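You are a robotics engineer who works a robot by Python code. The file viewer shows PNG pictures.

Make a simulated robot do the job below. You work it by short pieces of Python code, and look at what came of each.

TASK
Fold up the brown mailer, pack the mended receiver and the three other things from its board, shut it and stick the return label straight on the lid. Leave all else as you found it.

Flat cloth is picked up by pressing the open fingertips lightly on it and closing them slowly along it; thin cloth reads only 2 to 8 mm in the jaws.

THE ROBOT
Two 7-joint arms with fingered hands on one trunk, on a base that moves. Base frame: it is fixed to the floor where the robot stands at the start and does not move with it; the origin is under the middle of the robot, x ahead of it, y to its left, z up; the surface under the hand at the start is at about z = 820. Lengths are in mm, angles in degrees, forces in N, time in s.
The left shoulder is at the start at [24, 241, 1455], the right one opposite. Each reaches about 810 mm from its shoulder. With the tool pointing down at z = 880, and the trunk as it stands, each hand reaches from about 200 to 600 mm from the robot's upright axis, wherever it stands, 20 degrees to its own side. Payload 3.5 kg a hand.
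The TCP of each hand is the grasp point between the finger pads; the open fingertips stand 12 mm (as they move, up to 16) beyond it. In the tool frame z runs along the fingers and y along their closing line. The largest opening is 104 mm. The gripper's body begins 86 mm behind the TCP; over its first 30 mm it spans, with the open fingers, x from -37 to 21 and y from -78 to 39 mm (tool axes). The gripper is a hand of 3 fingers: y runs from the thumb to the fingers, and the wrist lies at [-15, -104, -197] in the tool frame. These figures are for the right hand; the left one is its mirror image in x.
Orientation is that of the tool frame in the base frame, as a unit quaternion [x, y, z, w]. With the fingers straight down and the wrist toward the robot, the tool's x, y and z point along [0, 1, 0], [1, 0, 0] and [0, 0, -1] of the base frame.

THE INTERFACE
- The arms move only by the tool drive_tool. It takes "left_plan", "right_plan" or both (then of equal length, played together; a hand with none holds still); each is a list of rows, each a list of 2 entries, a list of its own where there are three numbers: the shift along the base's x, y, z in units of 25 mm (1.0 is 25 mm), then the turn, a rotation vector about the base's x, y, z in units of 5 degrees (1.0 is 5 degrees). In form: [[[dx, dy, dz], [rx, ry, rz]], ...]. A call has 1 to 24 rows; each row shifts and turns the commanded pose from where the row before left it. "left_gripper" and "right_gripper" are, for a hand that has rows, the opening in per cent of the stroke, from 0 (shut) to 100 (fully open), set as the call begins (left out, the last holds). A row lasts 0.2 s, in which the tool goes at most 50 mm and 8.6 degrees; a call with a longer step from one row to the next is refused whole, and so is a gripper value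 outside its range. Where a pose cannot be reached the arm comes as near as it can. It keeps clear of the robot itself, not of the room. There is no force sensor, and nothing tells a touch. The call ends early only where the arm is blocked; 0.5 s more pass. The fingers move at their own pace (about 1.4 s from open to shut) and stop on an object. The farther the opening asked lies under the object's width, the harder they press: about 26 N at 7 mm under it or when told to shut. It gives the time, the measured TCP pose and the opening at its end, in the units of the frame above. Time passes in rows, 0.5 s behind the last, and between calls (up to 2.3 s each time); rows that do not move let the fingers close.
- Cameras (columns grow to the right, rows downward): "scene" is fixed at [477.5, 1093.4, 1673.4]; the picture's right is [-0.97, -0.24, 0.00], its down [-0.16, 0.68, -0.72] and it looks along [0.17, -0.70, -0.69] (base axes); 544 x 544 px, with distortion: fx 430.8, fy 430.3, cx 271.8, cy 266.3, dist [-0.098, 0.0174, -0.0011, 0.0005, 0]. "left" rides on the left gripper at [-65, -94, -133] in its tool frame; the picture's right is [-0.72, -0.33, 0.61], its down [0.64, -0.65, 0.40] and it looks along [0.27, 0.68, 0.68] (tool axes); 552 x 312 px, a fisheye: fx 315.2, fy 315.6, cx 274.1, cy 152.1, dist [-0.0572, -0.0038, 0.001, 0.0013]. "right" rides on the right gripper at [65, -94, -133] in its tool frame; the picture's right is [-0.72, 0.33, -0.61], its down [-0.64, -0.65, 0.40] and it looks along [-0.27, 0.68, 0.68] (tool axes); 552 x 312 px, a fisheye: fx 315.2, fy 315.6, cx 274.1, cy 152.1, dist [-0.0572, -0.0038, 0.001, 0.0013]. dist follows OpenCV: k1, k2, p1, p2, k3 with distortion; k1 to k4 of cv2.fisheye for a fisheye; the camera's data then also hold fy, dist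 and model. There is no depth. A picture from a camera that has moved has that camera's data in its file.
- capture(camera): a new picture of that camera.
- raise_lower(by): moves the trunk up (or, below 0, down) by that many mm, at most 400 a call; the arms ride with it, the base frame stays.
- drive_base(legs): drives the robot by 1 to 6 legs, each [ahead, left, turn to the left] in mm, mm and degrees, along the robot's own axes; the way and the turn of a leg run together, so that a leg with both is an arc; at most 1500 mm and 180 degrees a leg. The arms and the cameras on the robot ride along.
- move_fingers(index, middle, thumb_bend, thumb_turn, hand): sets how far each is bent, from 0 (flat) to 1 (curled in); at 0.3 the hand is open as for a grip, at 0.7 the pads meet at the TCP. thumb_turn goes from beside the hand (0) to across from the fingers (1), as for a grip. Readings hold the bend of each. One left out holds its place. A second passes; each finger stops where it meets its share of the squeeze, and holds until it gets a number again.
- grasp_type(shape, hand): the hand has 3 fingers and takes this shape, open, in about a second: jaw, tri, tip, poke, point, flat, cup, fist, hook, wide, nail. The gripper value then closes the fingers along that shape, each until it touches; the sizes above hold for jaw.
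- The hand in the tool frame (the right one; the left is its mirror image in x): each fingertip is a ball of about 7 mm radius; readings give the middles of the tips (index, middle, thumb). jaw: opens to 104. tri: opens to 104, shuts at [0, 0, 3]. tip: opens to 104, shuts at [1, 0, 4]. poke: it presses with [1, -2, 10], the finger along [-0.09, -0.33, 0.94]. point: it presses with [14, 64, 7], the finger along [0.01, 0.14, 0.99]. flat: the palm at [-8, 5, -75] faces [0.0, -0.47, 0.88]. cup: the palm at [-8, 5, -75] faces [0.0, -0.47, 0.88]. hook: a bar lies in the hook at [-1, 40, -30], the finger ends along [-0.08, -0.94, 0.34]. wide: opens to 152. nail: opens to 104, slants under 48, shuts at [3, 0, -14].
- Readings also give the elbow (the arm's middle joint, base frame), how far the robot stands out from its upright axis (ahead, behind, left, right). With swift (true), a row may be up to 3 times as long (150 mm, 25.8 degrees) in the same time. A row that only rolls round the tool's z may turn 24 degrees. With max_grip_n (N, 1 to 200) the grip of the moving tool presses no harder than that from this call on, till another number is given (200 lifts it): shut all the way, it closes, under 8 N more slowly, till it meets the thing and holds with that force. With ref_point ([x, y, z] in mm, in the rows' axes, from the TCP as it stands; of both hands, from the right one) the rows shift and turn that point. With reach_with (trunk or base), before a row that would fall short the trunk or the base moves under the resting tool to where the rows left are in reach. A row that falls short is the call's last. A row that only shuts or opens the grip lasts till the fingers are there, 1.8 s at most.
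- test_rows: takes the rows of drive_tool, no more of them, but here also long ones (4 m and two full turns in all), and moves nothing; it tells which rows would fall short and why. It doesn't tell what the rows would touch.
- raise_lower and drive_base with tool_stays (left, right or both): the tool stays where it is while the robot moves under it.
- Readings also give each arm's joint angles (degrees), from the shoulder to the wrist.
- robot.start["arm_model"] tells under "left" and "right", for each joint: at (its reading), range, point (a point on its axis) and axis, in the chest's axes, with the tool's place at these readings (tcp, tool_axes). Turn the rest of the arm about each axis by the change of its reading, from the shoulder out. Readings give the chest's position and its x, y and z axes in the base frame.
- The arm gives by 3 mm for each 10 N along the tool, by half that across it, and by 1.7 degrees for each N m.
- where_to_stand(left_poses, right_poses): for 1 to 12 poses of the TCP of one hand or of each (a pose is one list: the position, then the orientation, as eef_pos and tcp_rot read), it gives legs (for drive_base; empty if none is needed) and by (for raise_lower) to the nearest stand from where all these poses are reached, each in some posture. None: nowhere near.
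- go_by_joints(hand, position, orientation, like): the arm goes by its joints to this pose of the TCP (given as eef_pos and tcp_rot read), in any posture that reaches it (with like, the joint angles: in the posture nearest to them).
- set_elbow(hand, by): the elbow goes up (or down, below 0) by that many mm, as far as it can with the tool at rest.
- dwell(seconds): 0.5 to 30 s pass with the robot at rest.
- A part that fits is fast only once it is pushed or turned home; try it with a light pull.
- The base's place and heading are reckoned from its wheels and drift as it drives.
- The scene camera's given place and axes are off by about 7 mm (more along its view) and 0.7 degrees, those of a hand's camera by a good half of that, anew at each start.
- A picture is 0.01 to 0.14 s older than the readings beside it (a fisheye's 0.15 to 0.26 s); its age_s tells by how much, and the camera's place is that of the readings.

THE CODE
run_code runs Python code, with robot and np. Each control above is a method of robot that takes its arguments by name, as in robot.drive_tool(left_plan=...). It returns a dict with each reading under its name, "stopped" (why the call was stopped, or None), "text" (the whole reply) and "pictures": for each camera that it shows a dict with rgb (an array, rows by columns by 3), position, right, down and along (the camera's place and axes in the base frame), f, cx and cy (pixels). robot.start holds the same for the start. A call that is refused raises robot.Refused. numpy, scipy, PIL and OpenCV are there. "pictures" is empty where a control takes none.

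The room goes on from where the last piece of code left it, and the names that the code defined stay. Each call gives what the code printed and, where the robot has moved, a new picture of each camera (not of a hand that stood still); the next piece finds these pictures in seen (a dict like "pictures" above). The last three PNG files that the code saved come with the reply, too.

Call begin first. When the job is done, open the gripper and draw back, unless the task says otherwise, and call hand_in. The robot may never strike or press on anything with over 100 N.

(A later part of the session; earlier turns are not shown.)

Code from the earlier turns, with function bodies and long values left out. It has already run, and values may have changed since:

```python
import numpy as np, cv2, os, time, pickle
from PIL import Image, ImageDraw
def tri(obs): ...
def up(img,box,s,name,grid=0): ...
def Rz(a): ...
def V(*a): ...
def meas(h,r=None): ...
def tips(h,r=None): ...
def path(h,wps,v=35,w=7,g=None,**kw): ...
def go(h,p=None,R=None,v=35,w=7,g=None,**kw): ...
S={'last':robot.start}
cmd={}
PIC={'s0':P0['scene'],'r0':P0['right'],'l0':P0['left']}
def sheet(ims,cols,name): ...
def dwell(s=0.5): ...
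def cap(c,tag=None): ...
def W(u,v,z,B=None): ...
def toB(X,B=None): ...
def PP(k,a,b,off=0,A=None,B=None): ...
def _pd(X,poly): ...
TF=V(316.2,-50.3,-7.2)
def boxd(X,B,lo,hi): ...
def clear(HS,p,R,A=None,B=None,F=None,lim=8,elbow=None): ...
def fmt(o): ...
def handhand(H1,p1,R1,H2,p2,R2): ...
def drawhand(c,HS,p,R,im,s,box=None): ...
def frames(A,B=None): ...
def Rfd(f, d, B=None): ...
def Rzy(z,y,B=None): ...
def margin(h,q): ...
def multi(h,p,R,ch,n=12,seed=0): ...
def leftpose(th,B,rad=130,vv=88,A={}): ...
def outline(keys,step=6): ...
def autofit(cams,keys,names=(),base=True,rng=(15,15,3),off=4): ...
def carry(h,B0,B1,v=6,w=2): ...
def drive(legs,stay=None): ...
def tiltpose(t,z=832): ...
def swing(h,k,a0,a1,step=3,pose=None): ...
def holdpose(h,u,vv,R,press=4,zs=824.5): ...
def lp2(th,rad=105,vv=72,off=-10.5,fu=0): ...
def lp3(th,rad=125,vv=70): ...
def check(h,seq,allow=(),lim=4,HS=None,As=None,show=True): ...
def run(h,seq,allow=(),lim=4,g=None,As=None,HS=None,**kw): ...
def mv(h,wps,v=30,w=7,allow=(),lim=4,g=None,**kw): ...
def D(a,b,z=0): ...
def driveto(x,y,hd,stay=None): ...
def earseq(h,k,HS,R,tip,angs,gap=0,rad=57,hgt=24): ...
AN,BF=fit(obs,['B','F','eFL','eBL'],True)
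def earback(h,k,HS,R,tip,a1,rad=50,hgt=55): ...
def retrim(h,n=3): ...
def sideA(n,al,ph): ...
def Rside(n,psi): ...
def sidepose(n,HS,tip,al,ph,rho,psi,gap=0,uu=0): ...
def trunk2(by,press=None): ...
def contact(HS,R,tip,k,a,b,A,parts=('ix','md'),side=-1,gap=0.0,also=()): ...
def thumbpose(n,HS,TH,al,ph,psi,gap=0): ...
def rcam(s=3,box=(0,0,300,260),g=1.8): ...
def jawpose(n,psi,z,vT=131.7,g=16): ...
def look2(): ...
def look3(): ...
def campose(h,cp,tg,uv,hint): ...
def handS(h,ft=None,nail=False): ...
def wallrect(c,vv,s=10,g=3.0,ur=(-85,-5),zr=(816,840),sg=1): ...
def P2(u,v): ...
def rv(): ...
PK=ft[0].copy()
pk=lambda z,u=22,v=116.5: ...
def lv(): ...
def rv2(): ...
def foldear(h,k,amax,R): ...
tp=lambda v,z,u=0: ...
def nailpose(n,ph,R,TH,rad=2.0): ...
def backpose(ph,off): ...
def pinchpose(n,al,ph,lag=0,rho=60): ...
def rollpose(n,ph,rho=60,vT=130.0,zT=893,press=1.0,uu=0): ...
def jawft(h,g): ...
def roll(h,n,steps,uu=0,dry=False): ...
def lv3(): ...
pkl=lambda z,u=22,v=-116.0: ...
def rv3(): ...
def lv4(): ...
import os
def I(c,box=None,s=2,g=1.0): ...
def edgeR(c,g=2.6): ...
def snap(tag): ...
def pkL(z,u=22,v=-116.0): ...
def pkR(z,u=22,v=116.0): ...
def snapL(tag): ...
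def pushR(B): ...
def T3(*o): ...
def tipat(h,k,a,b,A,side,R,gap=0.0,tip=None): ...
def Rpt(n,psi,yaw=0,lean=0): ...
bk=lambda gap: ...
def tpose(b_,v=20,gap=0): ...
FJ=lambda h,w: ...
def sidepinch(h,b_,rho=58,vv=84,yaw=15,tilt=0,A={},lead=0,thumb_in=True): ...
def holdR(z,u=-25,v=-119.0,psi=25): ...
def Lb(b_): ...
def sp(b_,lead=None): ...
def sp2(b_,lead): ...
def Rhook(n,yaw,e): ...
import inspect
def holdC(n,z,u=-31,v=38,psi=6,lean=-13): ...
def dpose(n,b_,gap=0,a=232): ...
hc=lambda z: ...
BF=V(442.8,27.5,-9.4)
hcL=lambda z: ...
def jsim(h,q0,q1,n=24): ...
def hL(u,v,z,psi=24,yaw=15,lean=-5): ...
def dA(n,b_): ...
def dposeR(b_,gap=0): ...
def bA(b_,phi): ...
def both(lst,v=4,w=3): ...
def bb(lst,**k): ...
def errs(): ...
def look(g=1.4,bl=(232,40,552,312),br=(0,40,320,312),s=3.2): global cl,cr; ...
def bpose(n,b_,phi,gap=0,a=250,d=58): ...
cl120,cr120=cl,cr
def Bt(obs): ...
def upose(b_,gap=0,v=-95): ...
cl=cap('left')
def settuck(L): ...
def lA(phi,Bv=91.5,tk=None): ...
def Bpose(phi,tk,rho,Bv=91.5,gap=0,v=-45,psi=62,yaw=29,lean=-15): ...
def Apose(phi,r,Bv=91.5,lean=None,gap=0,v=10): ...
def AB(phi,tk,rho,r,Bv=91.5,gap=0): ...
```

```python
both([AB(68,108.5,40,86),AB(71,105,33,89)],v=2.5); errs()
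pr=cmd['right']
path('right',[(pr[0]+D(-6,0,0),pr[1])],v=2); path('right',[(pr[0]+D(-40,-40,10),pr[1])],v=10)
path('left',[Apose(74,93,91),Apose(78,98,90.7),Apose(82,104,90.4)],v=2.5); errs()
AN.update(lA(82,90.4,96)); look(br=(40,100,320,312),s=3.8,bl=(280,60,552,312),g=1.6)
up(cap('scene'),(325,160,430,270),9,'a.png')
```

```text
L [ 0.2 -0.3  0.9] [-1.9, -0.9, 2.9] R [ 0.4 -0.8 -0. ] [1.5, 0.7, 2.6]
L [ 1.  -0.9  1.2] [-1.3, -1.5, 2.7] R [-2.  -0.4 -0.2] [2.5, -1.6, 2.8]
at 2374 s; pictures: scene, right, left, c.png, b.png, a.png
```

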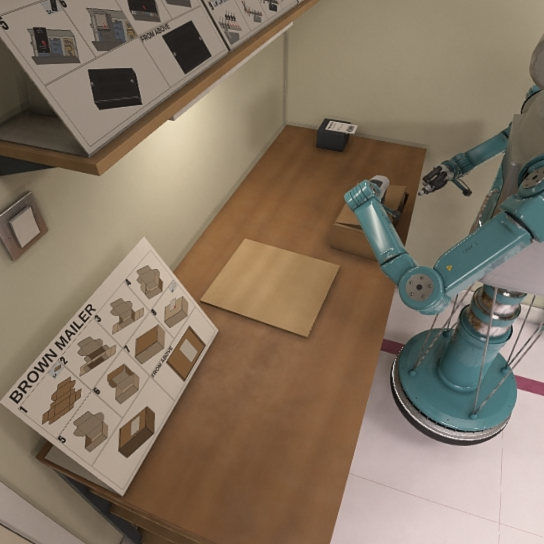

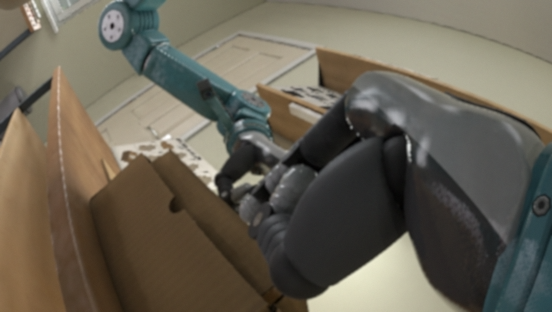

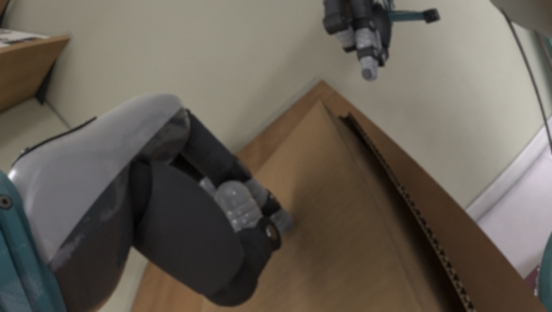

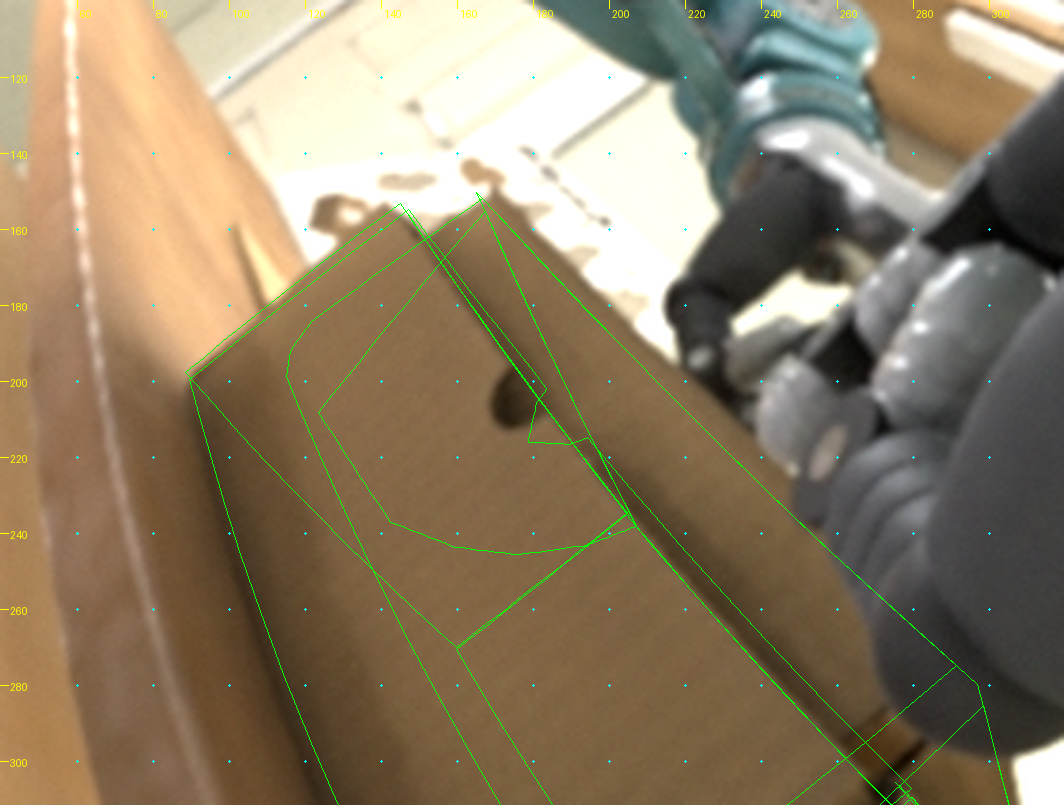

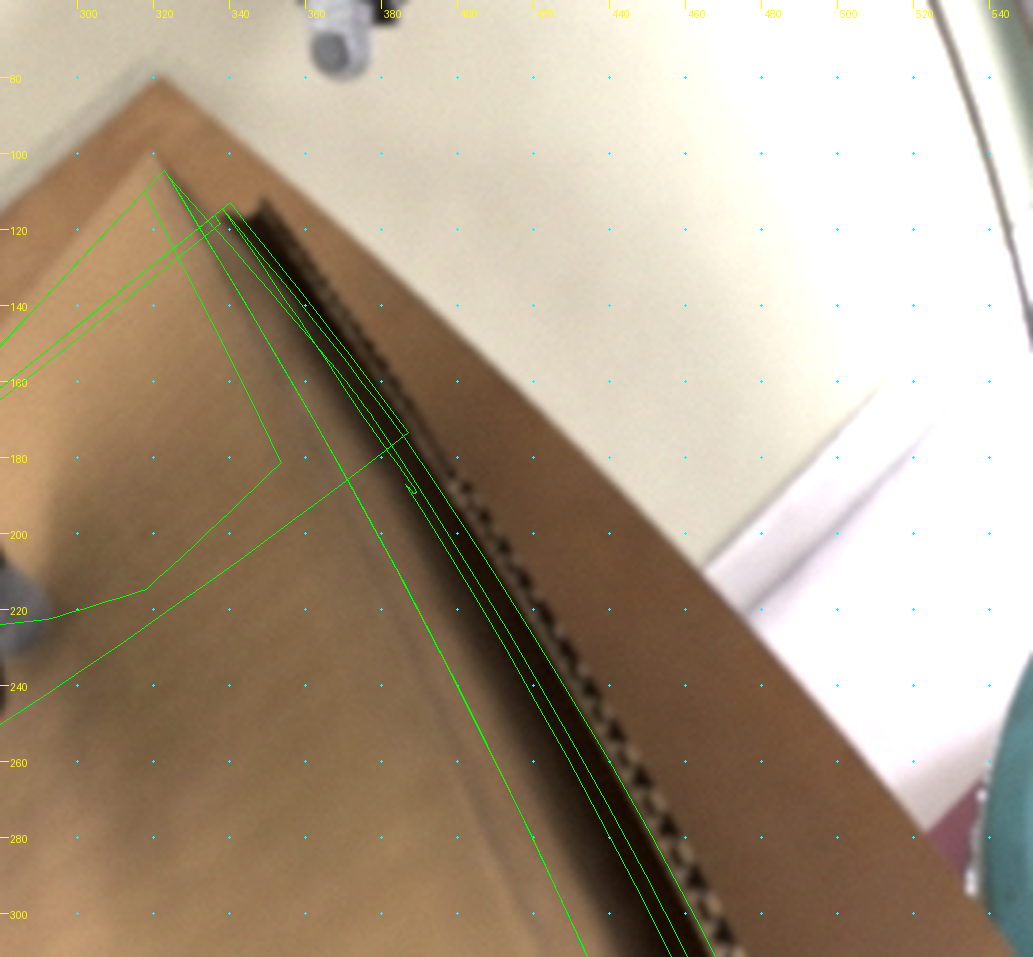

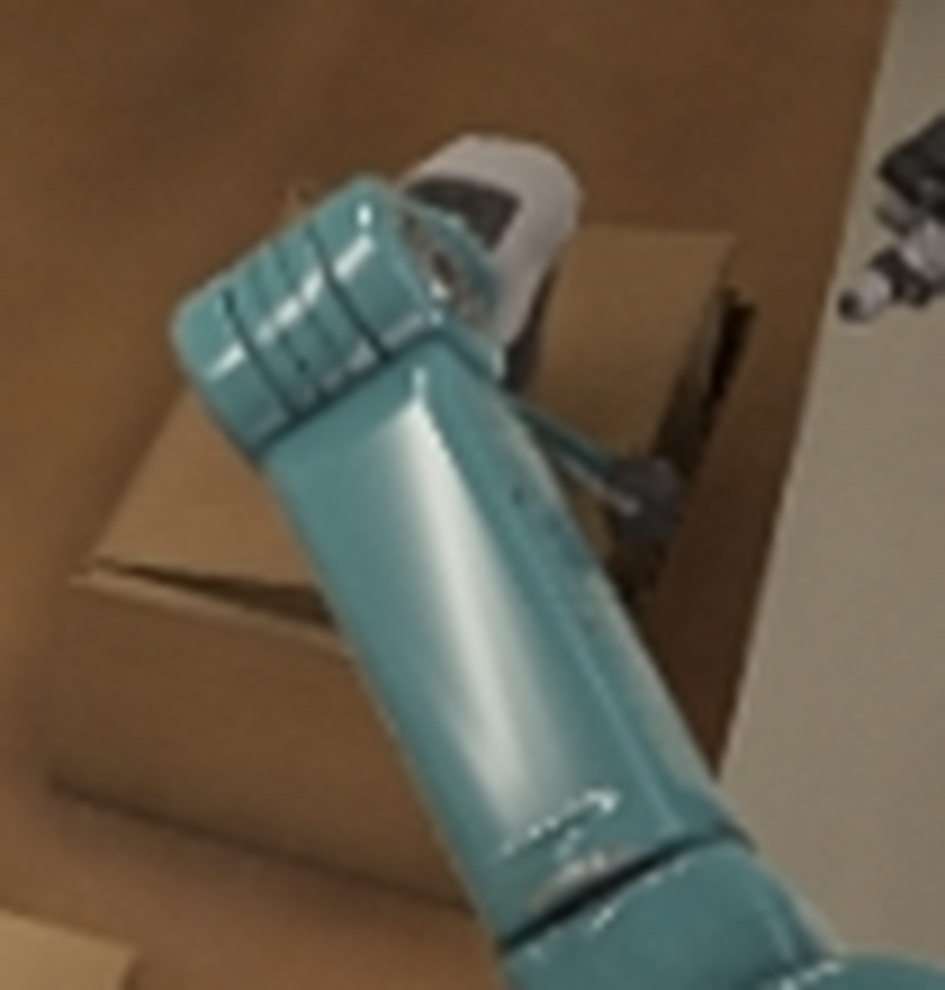

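```python
path('left',[Apose(84.5,107,90.3),Apose(87,109,90.2),Apose(89,110,90.1),Apose(90.5,110,90)],v=2); errs()
print(toB(tips('left')[0]))
AN.update(lA(90,90,90)); AN['F']=86; look(br=(40,100,320,312),s=3.8,bl=(280,60,552,312),g=1.6)
up(cap('scene'),(325,160,430,270),9,'a.png')
```

```text
L [1.8 0.  1.8] [-1.3, -1.5, 2.7] R [-2.  -0.5 -0.2] [2.5, -1.6, 2.8]
[-27.2  12.4 920.3]
at 2377 s; pictures: scene, left, c.png, b.png, a.png
```

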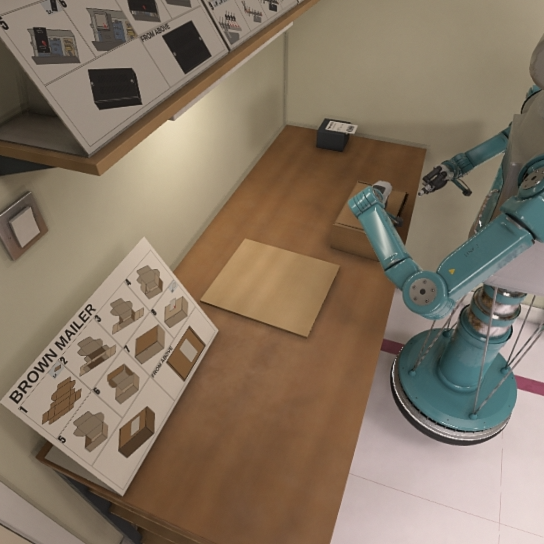

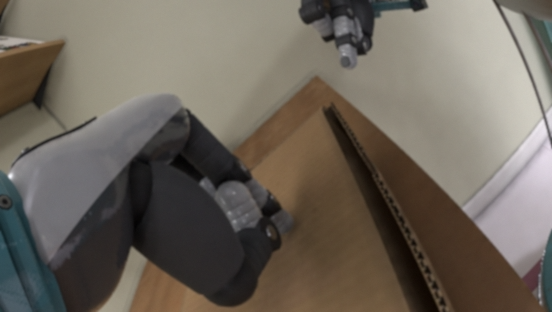

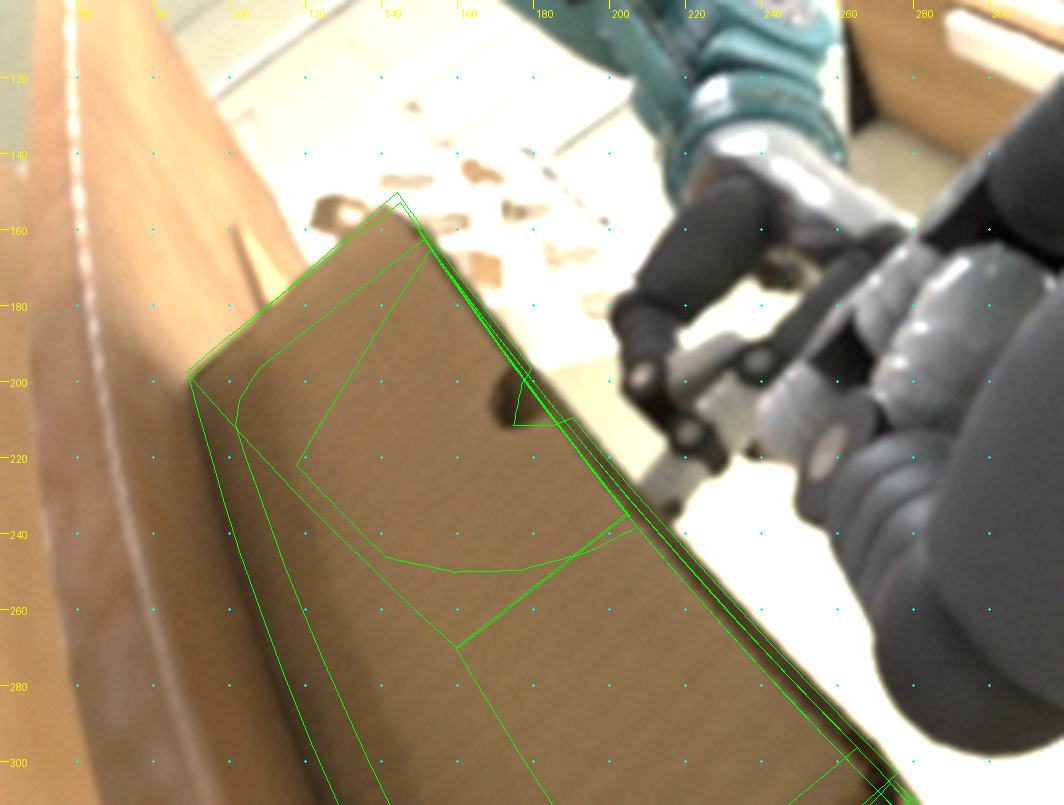

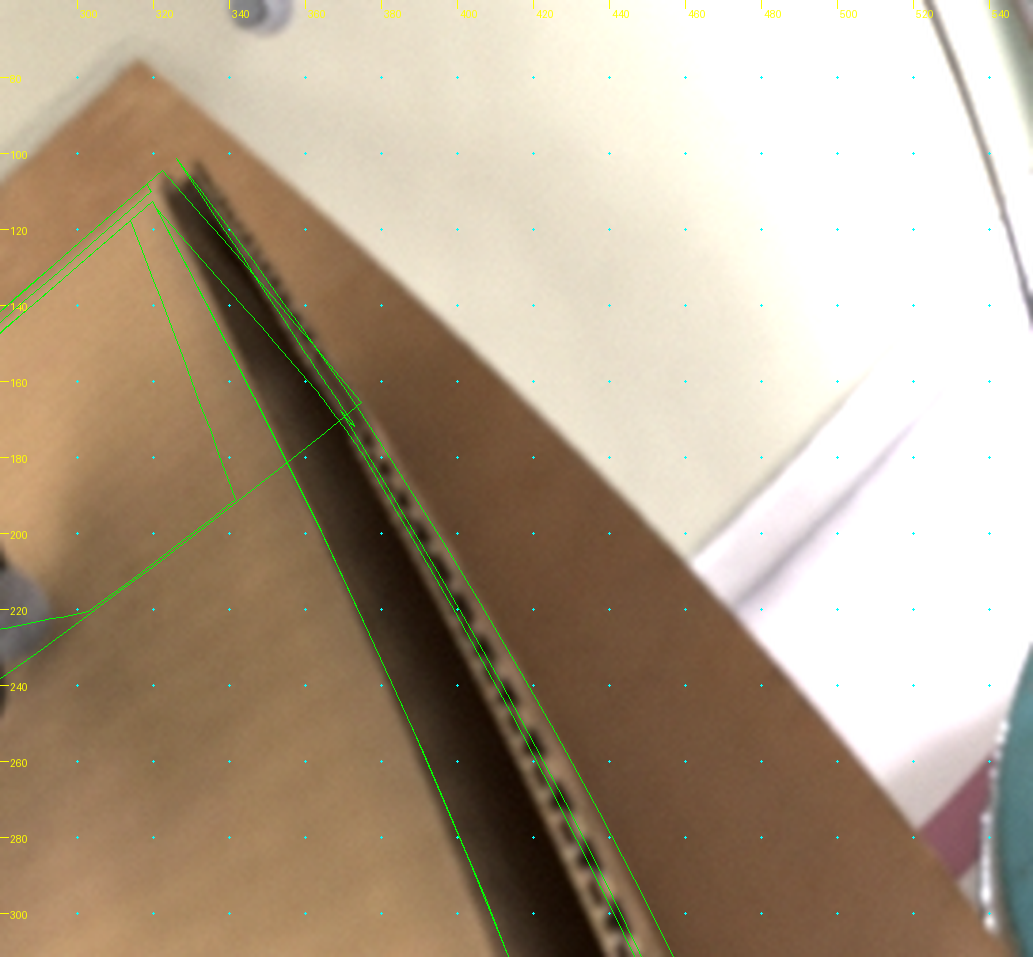

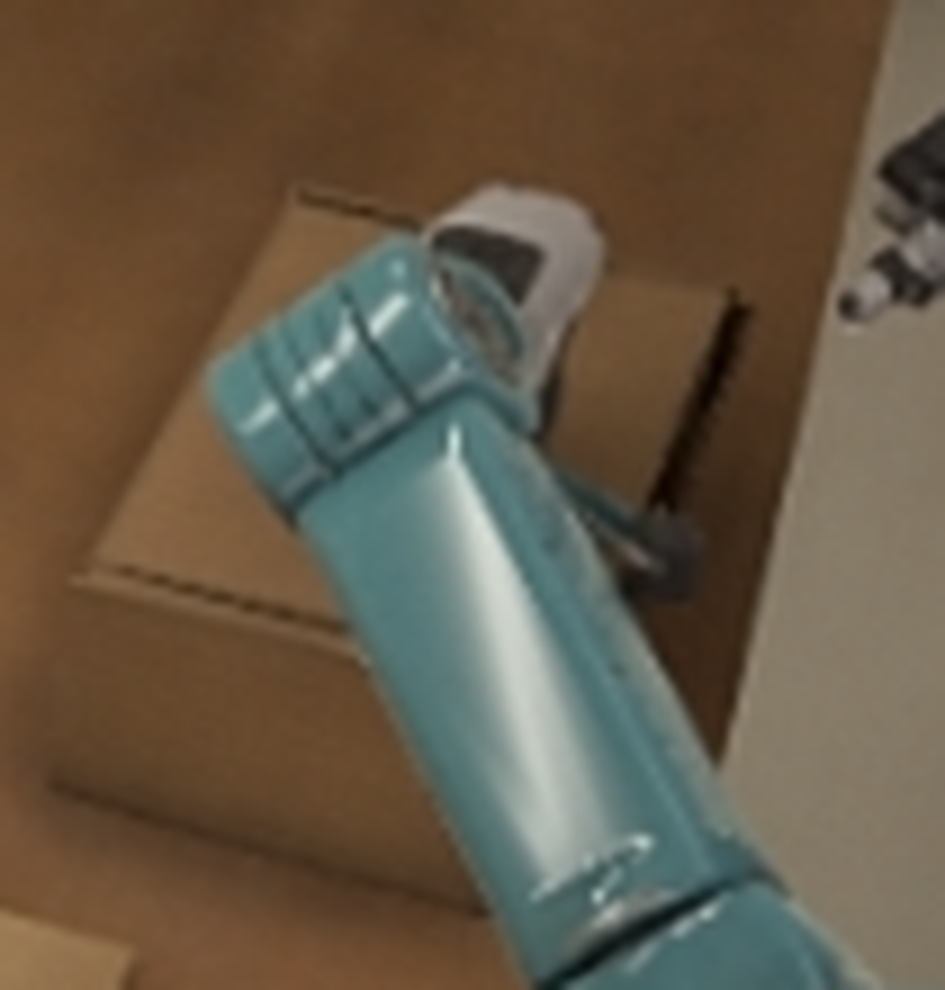

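```python
path('left',[Apose(91.5,110,90),Apose(93,110,90)],v=1.5); errs(); print(toB(tips('left')[0]))
RB=Rpt('R',62,29,-15)
def Fp(u,z=893,v=-35): return (W(u,v,z)-RB@PK,RB)
print(fmt(clear(handS('right'),*Fp(-88),lim=25)))
mv('right',[Fp(-125,905,-55),Fp(-104)],v=10,lim=2)
for u in (-97,-93,-90,-87.5):
    go('right',*Fp(u),v=2); errs()
AN['F']=90; AN.update(lA(91.5,90,90)); look(br=(40,100,320,312),s=3.8,bl=(280,60,552,312),g=1.6)
up(cap('scene'),(325,160,430,270),9,'a.png')
```

```text
L [1.8 0.6 2.2] [-1.6, 1.5, 2.7] R [-2.  -0.5 -0.2] [2.5, -1.6, 2.8]
[-27.8  10.3 917.2]
ix3/F:-5 md2/F:2 md3/F:2 ix2/F:3 ix3/tuck:4 md2/tuck:12 md3/tuck:13 md2/lid:13 ix2/tuck:13
right ik 0 margin 20 hands (81, 'ix3', 'ix3') | ix3/F:11
L [1.8 0.5 2.1] [-3.3, 2.1, 3.3] R [-2.5 -1.1  0.6] [2.5, -1.6, 2.8]
L [1.8 0.1 2.2] [-2.1, 0.5, 2.8] R [-1.4 -1.9  0.2] [2.5, -1.6, 2.8]
L [1.8 0.2 2.2] [-1.8, -0.2, 3.2] R [-1.2 -1.4  0.9] [2.5, -1.6, 2.8]
L [1.8 0.1 2.3] [-2.3, -1.3, 3.0] R [-1.3 -0.5 -0.2] [2.1, 0.7, 2.9]
at 2385 s; pictures: scene, right, left, c.png, b.png, a.png
```

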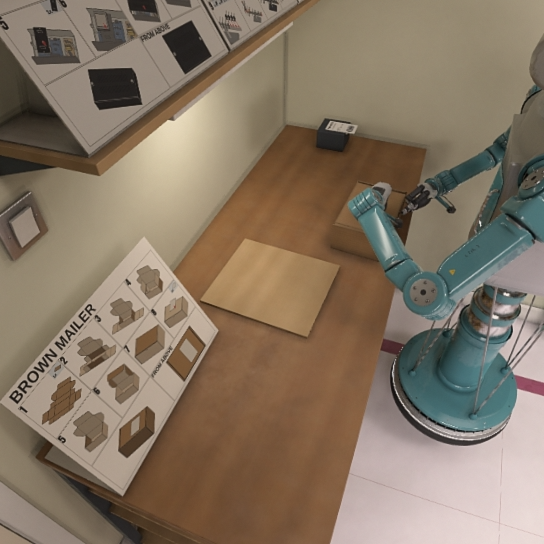

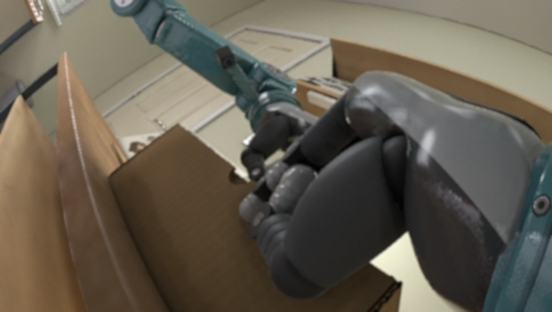

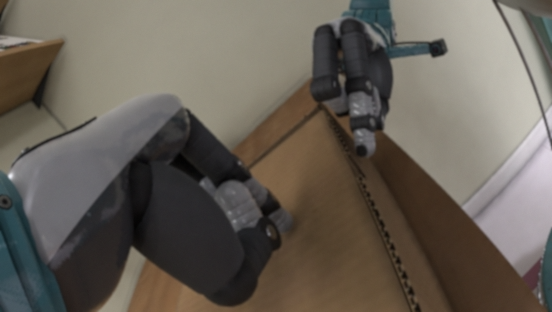

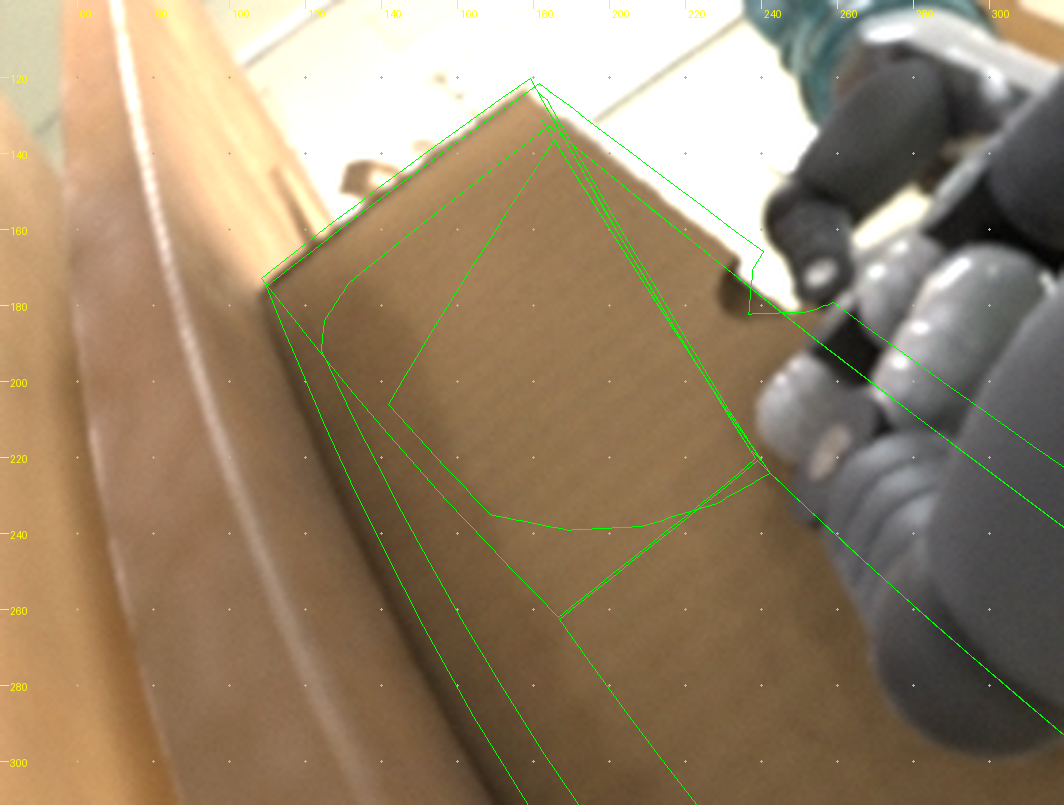

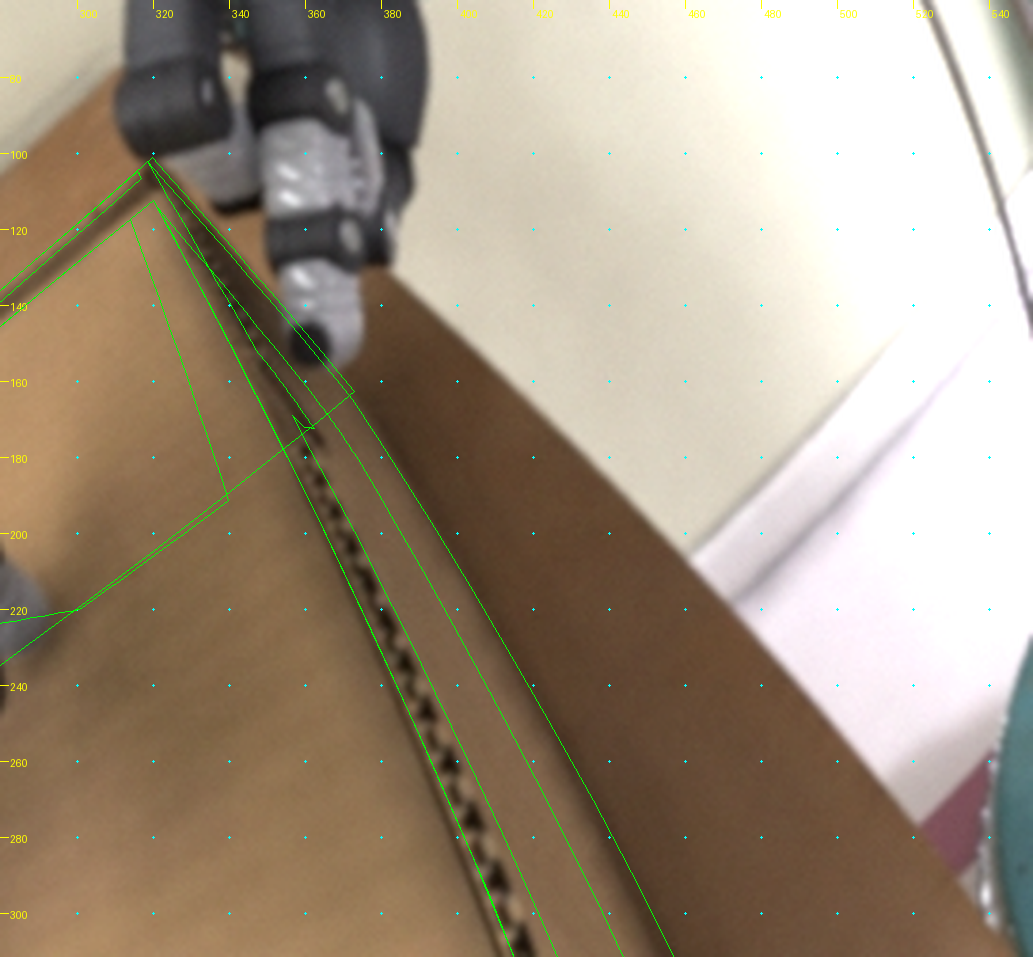

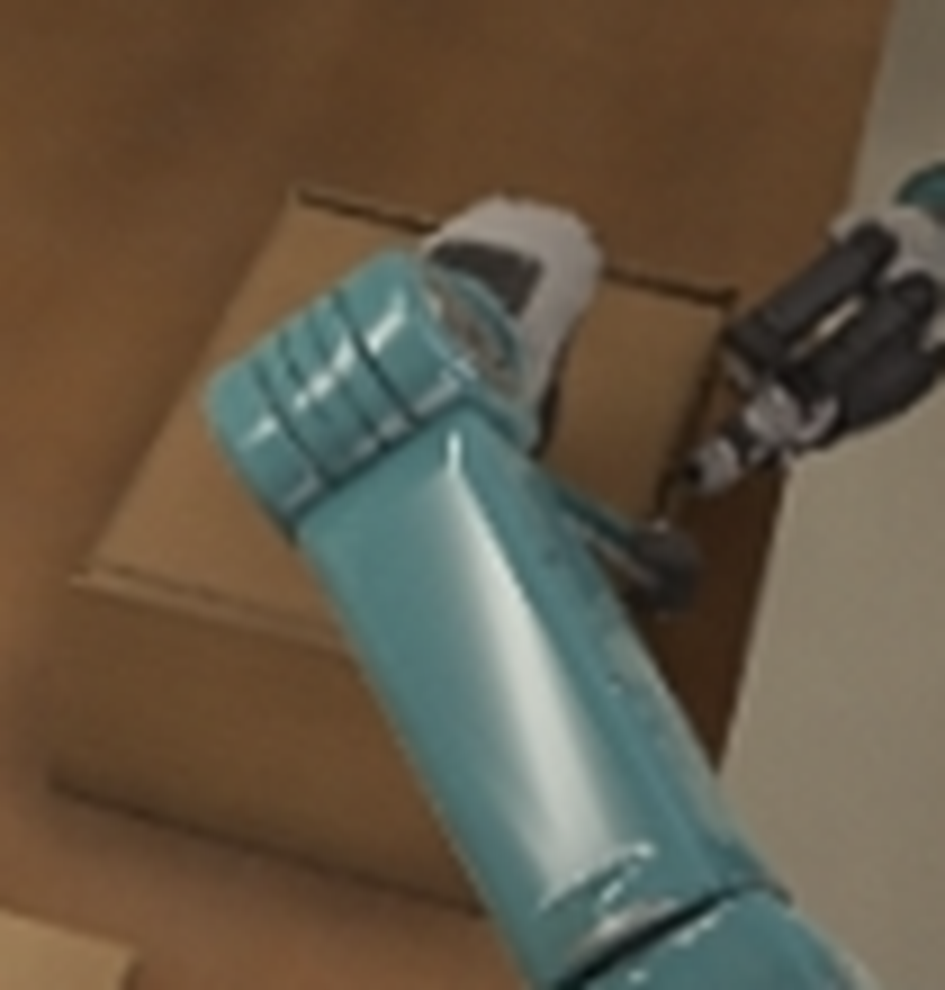

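```python
dwell(30); dwell(30); errs()
go('right',*Fp(-94),v=2); go('right',*Fp(-125,935,-75),v=8)
dwell(1); c1=cap('left'); s1=cap('scene')
pA=cmd['left']
for dz in (3,6,9,12):
    go('left',pA[0]+V(0,0,dz),v=1.5); print(dz,Rz(-BF[2])@(meas('left')[0]-cmd['left'][0]))
dwell(2)
AN.update(lA(90,90,90)); look(br=(40,100,320,312),s=3.8,bl=(280,60,552,312),g=1.6)
a=Image.new('RGB',(1260,660)); a.paste(I(s1,(325,160,430,270),6),(0,0)); a.paste(I(cap('scene'),(325,160,430,270),6),(630,0)); a.save('a.png')
```

```text
L [1.9 0.3 2. ] [-2.2, 0.8, 3.3] R [-1.3 -0.4 -0.3] [3.5, -1.3, 3.4]
3 [ 0.8  0.  -0.5]
6 [ 1.4 -0.4  1.4]
9 [-0.2 -0.6  1.9]
12 [-0.1 -0.5  0.5]
at 2455 s; pictures: scene, right, left, c.png, b.png, a.png
```

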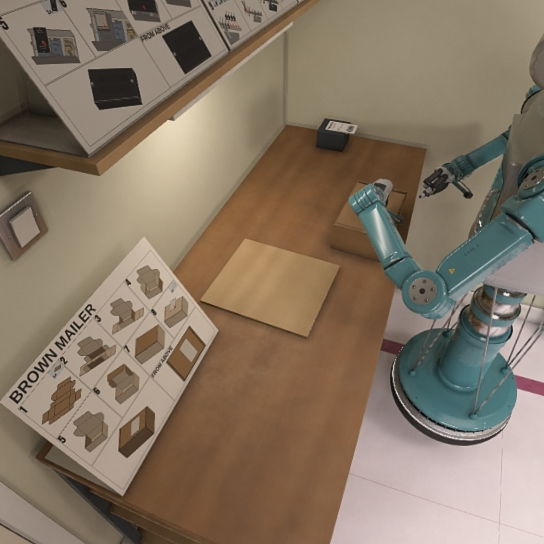

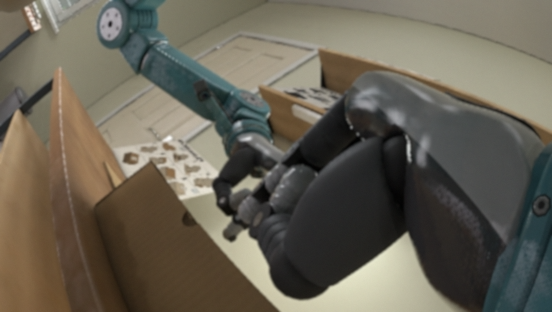

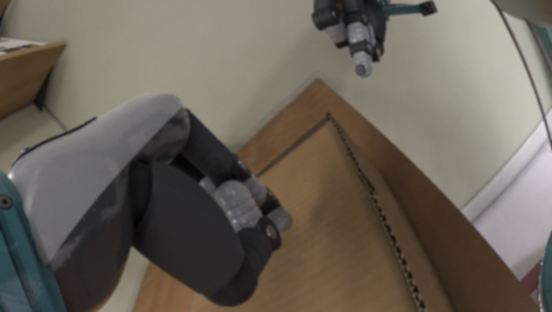

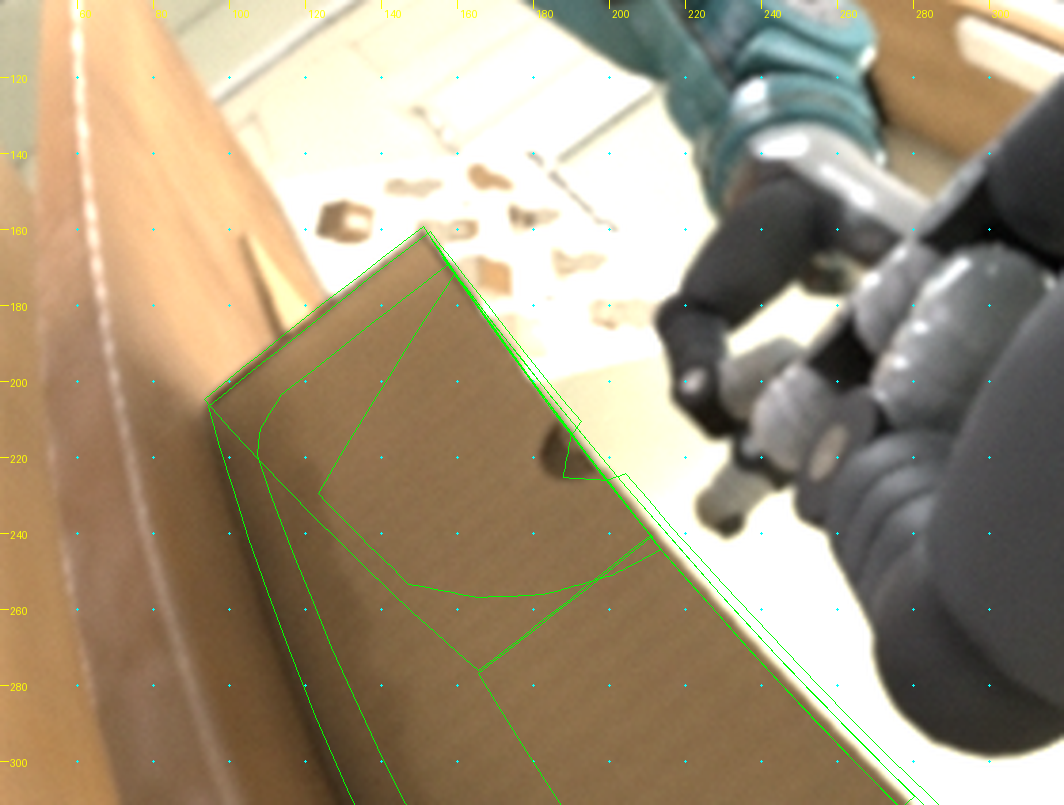

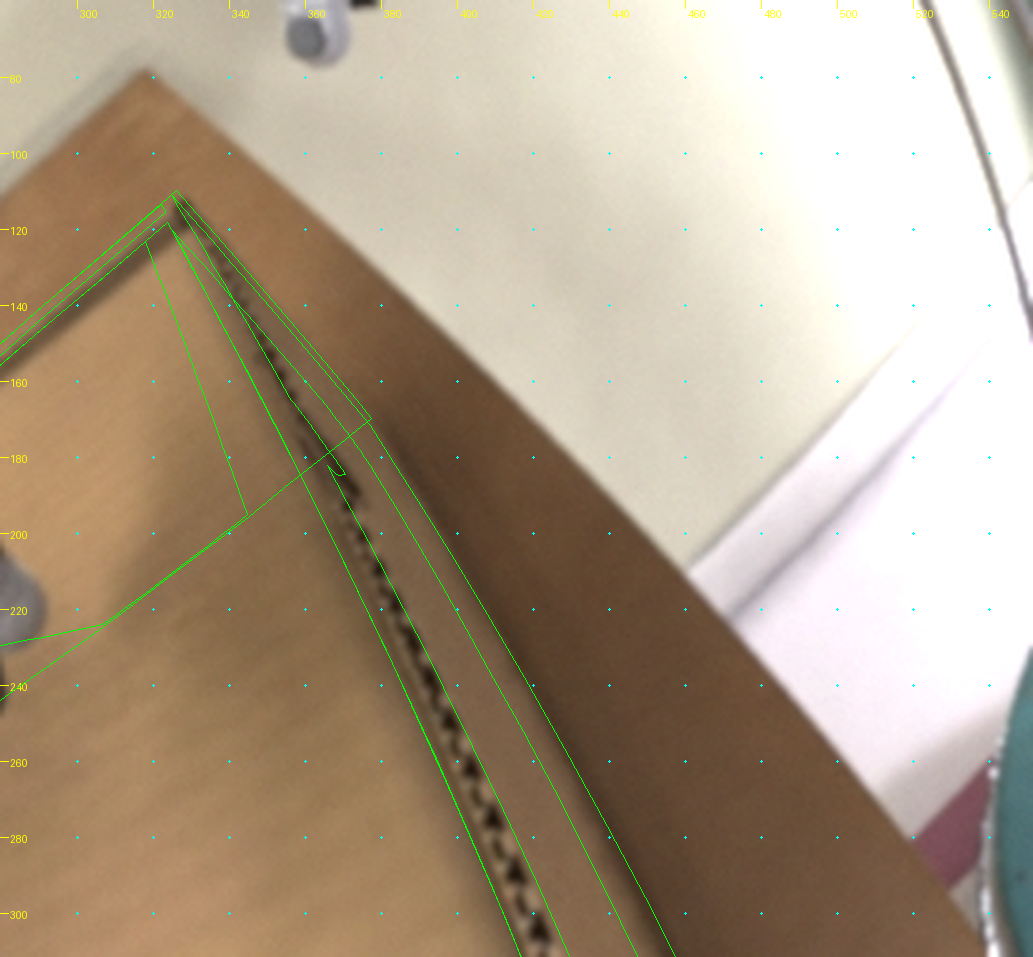

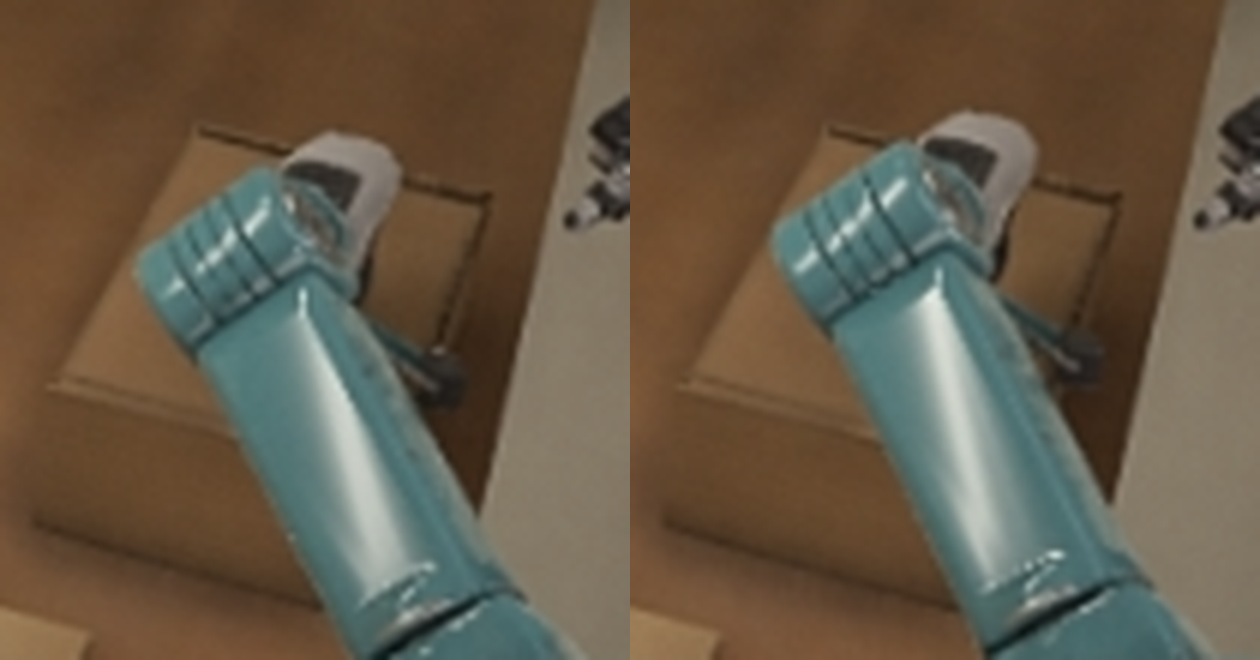

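```python
PIC['lid0']=cl; t_lid0=2455
def T(a,b,z): return W(a,b,z,TF)
def RT(z,y): return Rzy(z,y,TF)
print(toB(meas('right')[0],TF),toB(np.r_[S['last']['robot x, y, heading'][:2],0],TF),toB(S['last']['right_elbow'],TF))
up(cr120,(420,0,552,100),7,'a.png',grid=10); up(seen['scene'],(305,108,370,158),14,'b.png',grid=10)
for k in PIC:
    if 'sheet' in k or 'sh' in k: print(k)
```

```text
[-14.   19.4 936.5] [-324.6  114.5    0. ] [-305.4 -368.  1026.6]
sh1
sh2
at 2455 s; pictures: a.png, b.png
```

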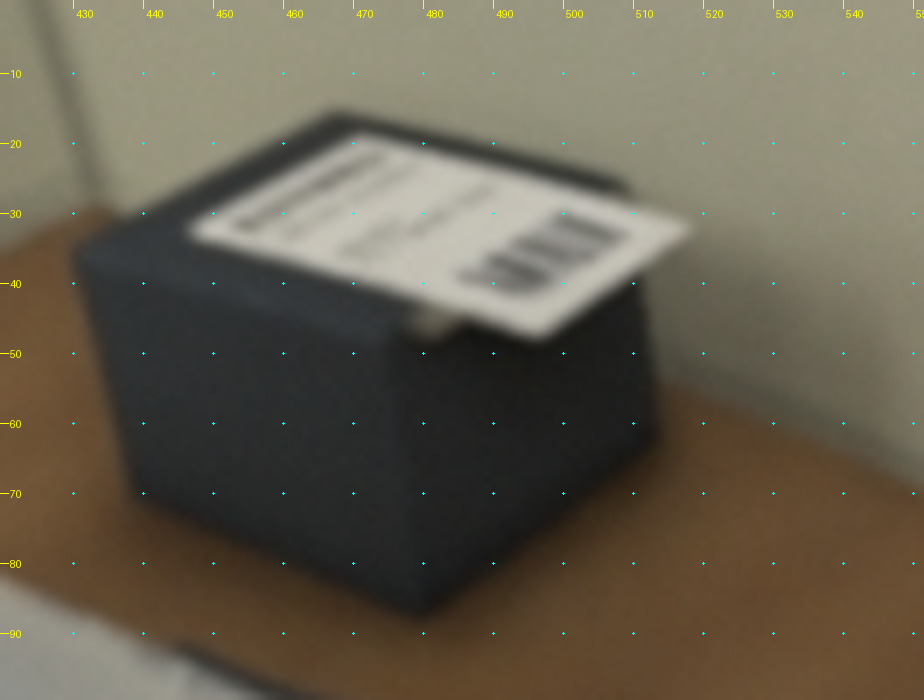

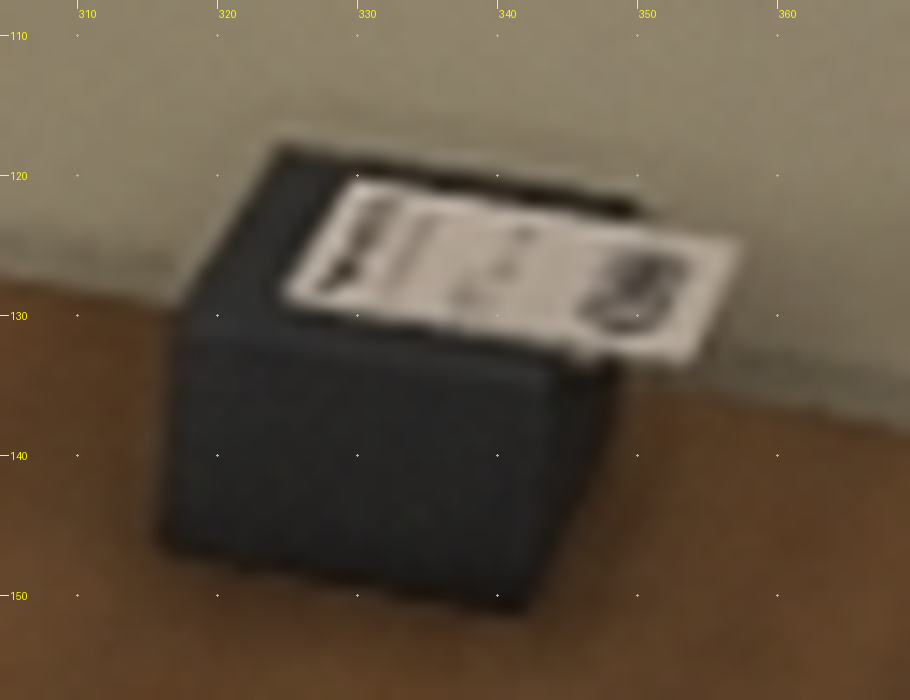

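```python
cs=seen['scene']
pts={'FL':((446.3,32.5),(324.6,128.7)),'FR':((471,18.5),(329.6,120.2)),'NR':((519,32),(357.8,124.6)),'NL':((496.5,48),(353.6,133.6)),
'pFL':((430,36.5),(317,130.5)),'pNL':((476,47.5),(343.5,134.3)),'pNLb':((479.5,88),(341.8,151.5))}
for k,(a,b) in pts.items():
    X,r=tri([(cr120,a),(cs,b)]); print(k,toB(X,TF),r)
for k in ('sh1','sh2'): 
    print(k,PIC[k]['position'])
print([f for f in os.listdir('/workdir') if f.endswith('.png')])
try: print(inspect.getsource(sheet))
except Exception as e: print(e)
I(PIC['sh1'],None,2).save('a.png'); I(PIC['sh2'],None,2).save('b.png')
```

```text
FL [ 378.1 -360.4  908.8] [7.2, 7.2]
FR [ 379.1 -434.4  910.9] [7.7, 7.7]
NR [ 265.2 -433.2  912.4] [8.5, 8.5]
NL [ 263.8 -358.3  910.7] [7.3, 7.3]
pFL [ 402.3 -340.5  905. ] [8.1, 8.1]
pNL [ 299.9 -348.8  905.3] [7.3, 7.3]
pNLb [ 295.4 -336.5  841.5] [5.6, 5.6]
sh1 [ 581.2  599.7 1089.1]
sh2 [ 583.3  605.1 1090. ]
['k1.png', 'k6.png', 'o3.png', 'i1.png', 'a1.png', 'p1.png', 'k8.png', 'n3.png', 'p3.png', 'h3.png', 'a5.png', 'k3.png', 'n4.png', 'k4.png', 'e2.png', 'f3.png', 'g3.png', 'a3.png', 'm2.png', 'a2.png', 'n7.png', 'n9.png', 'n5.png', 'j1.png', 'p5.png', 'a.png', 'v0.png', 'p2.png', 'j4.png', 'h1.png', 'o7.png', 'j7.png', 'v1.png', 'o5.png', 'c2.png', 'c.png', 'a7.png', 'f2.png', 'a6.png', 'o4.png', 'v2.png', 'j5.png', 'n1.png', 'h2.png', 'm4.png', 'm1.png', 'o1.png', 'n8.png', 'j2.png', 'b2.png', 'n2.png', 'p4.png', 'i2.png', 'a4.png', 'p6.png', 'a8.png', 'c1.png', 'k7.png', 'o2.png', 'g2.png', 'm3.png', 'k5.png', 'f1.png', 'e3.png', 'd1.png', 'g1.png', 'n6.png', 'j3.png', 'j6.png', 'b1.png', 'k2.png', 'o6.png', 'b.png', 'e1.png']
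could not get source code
at 2455 s; pictures: a.png, b.png
```

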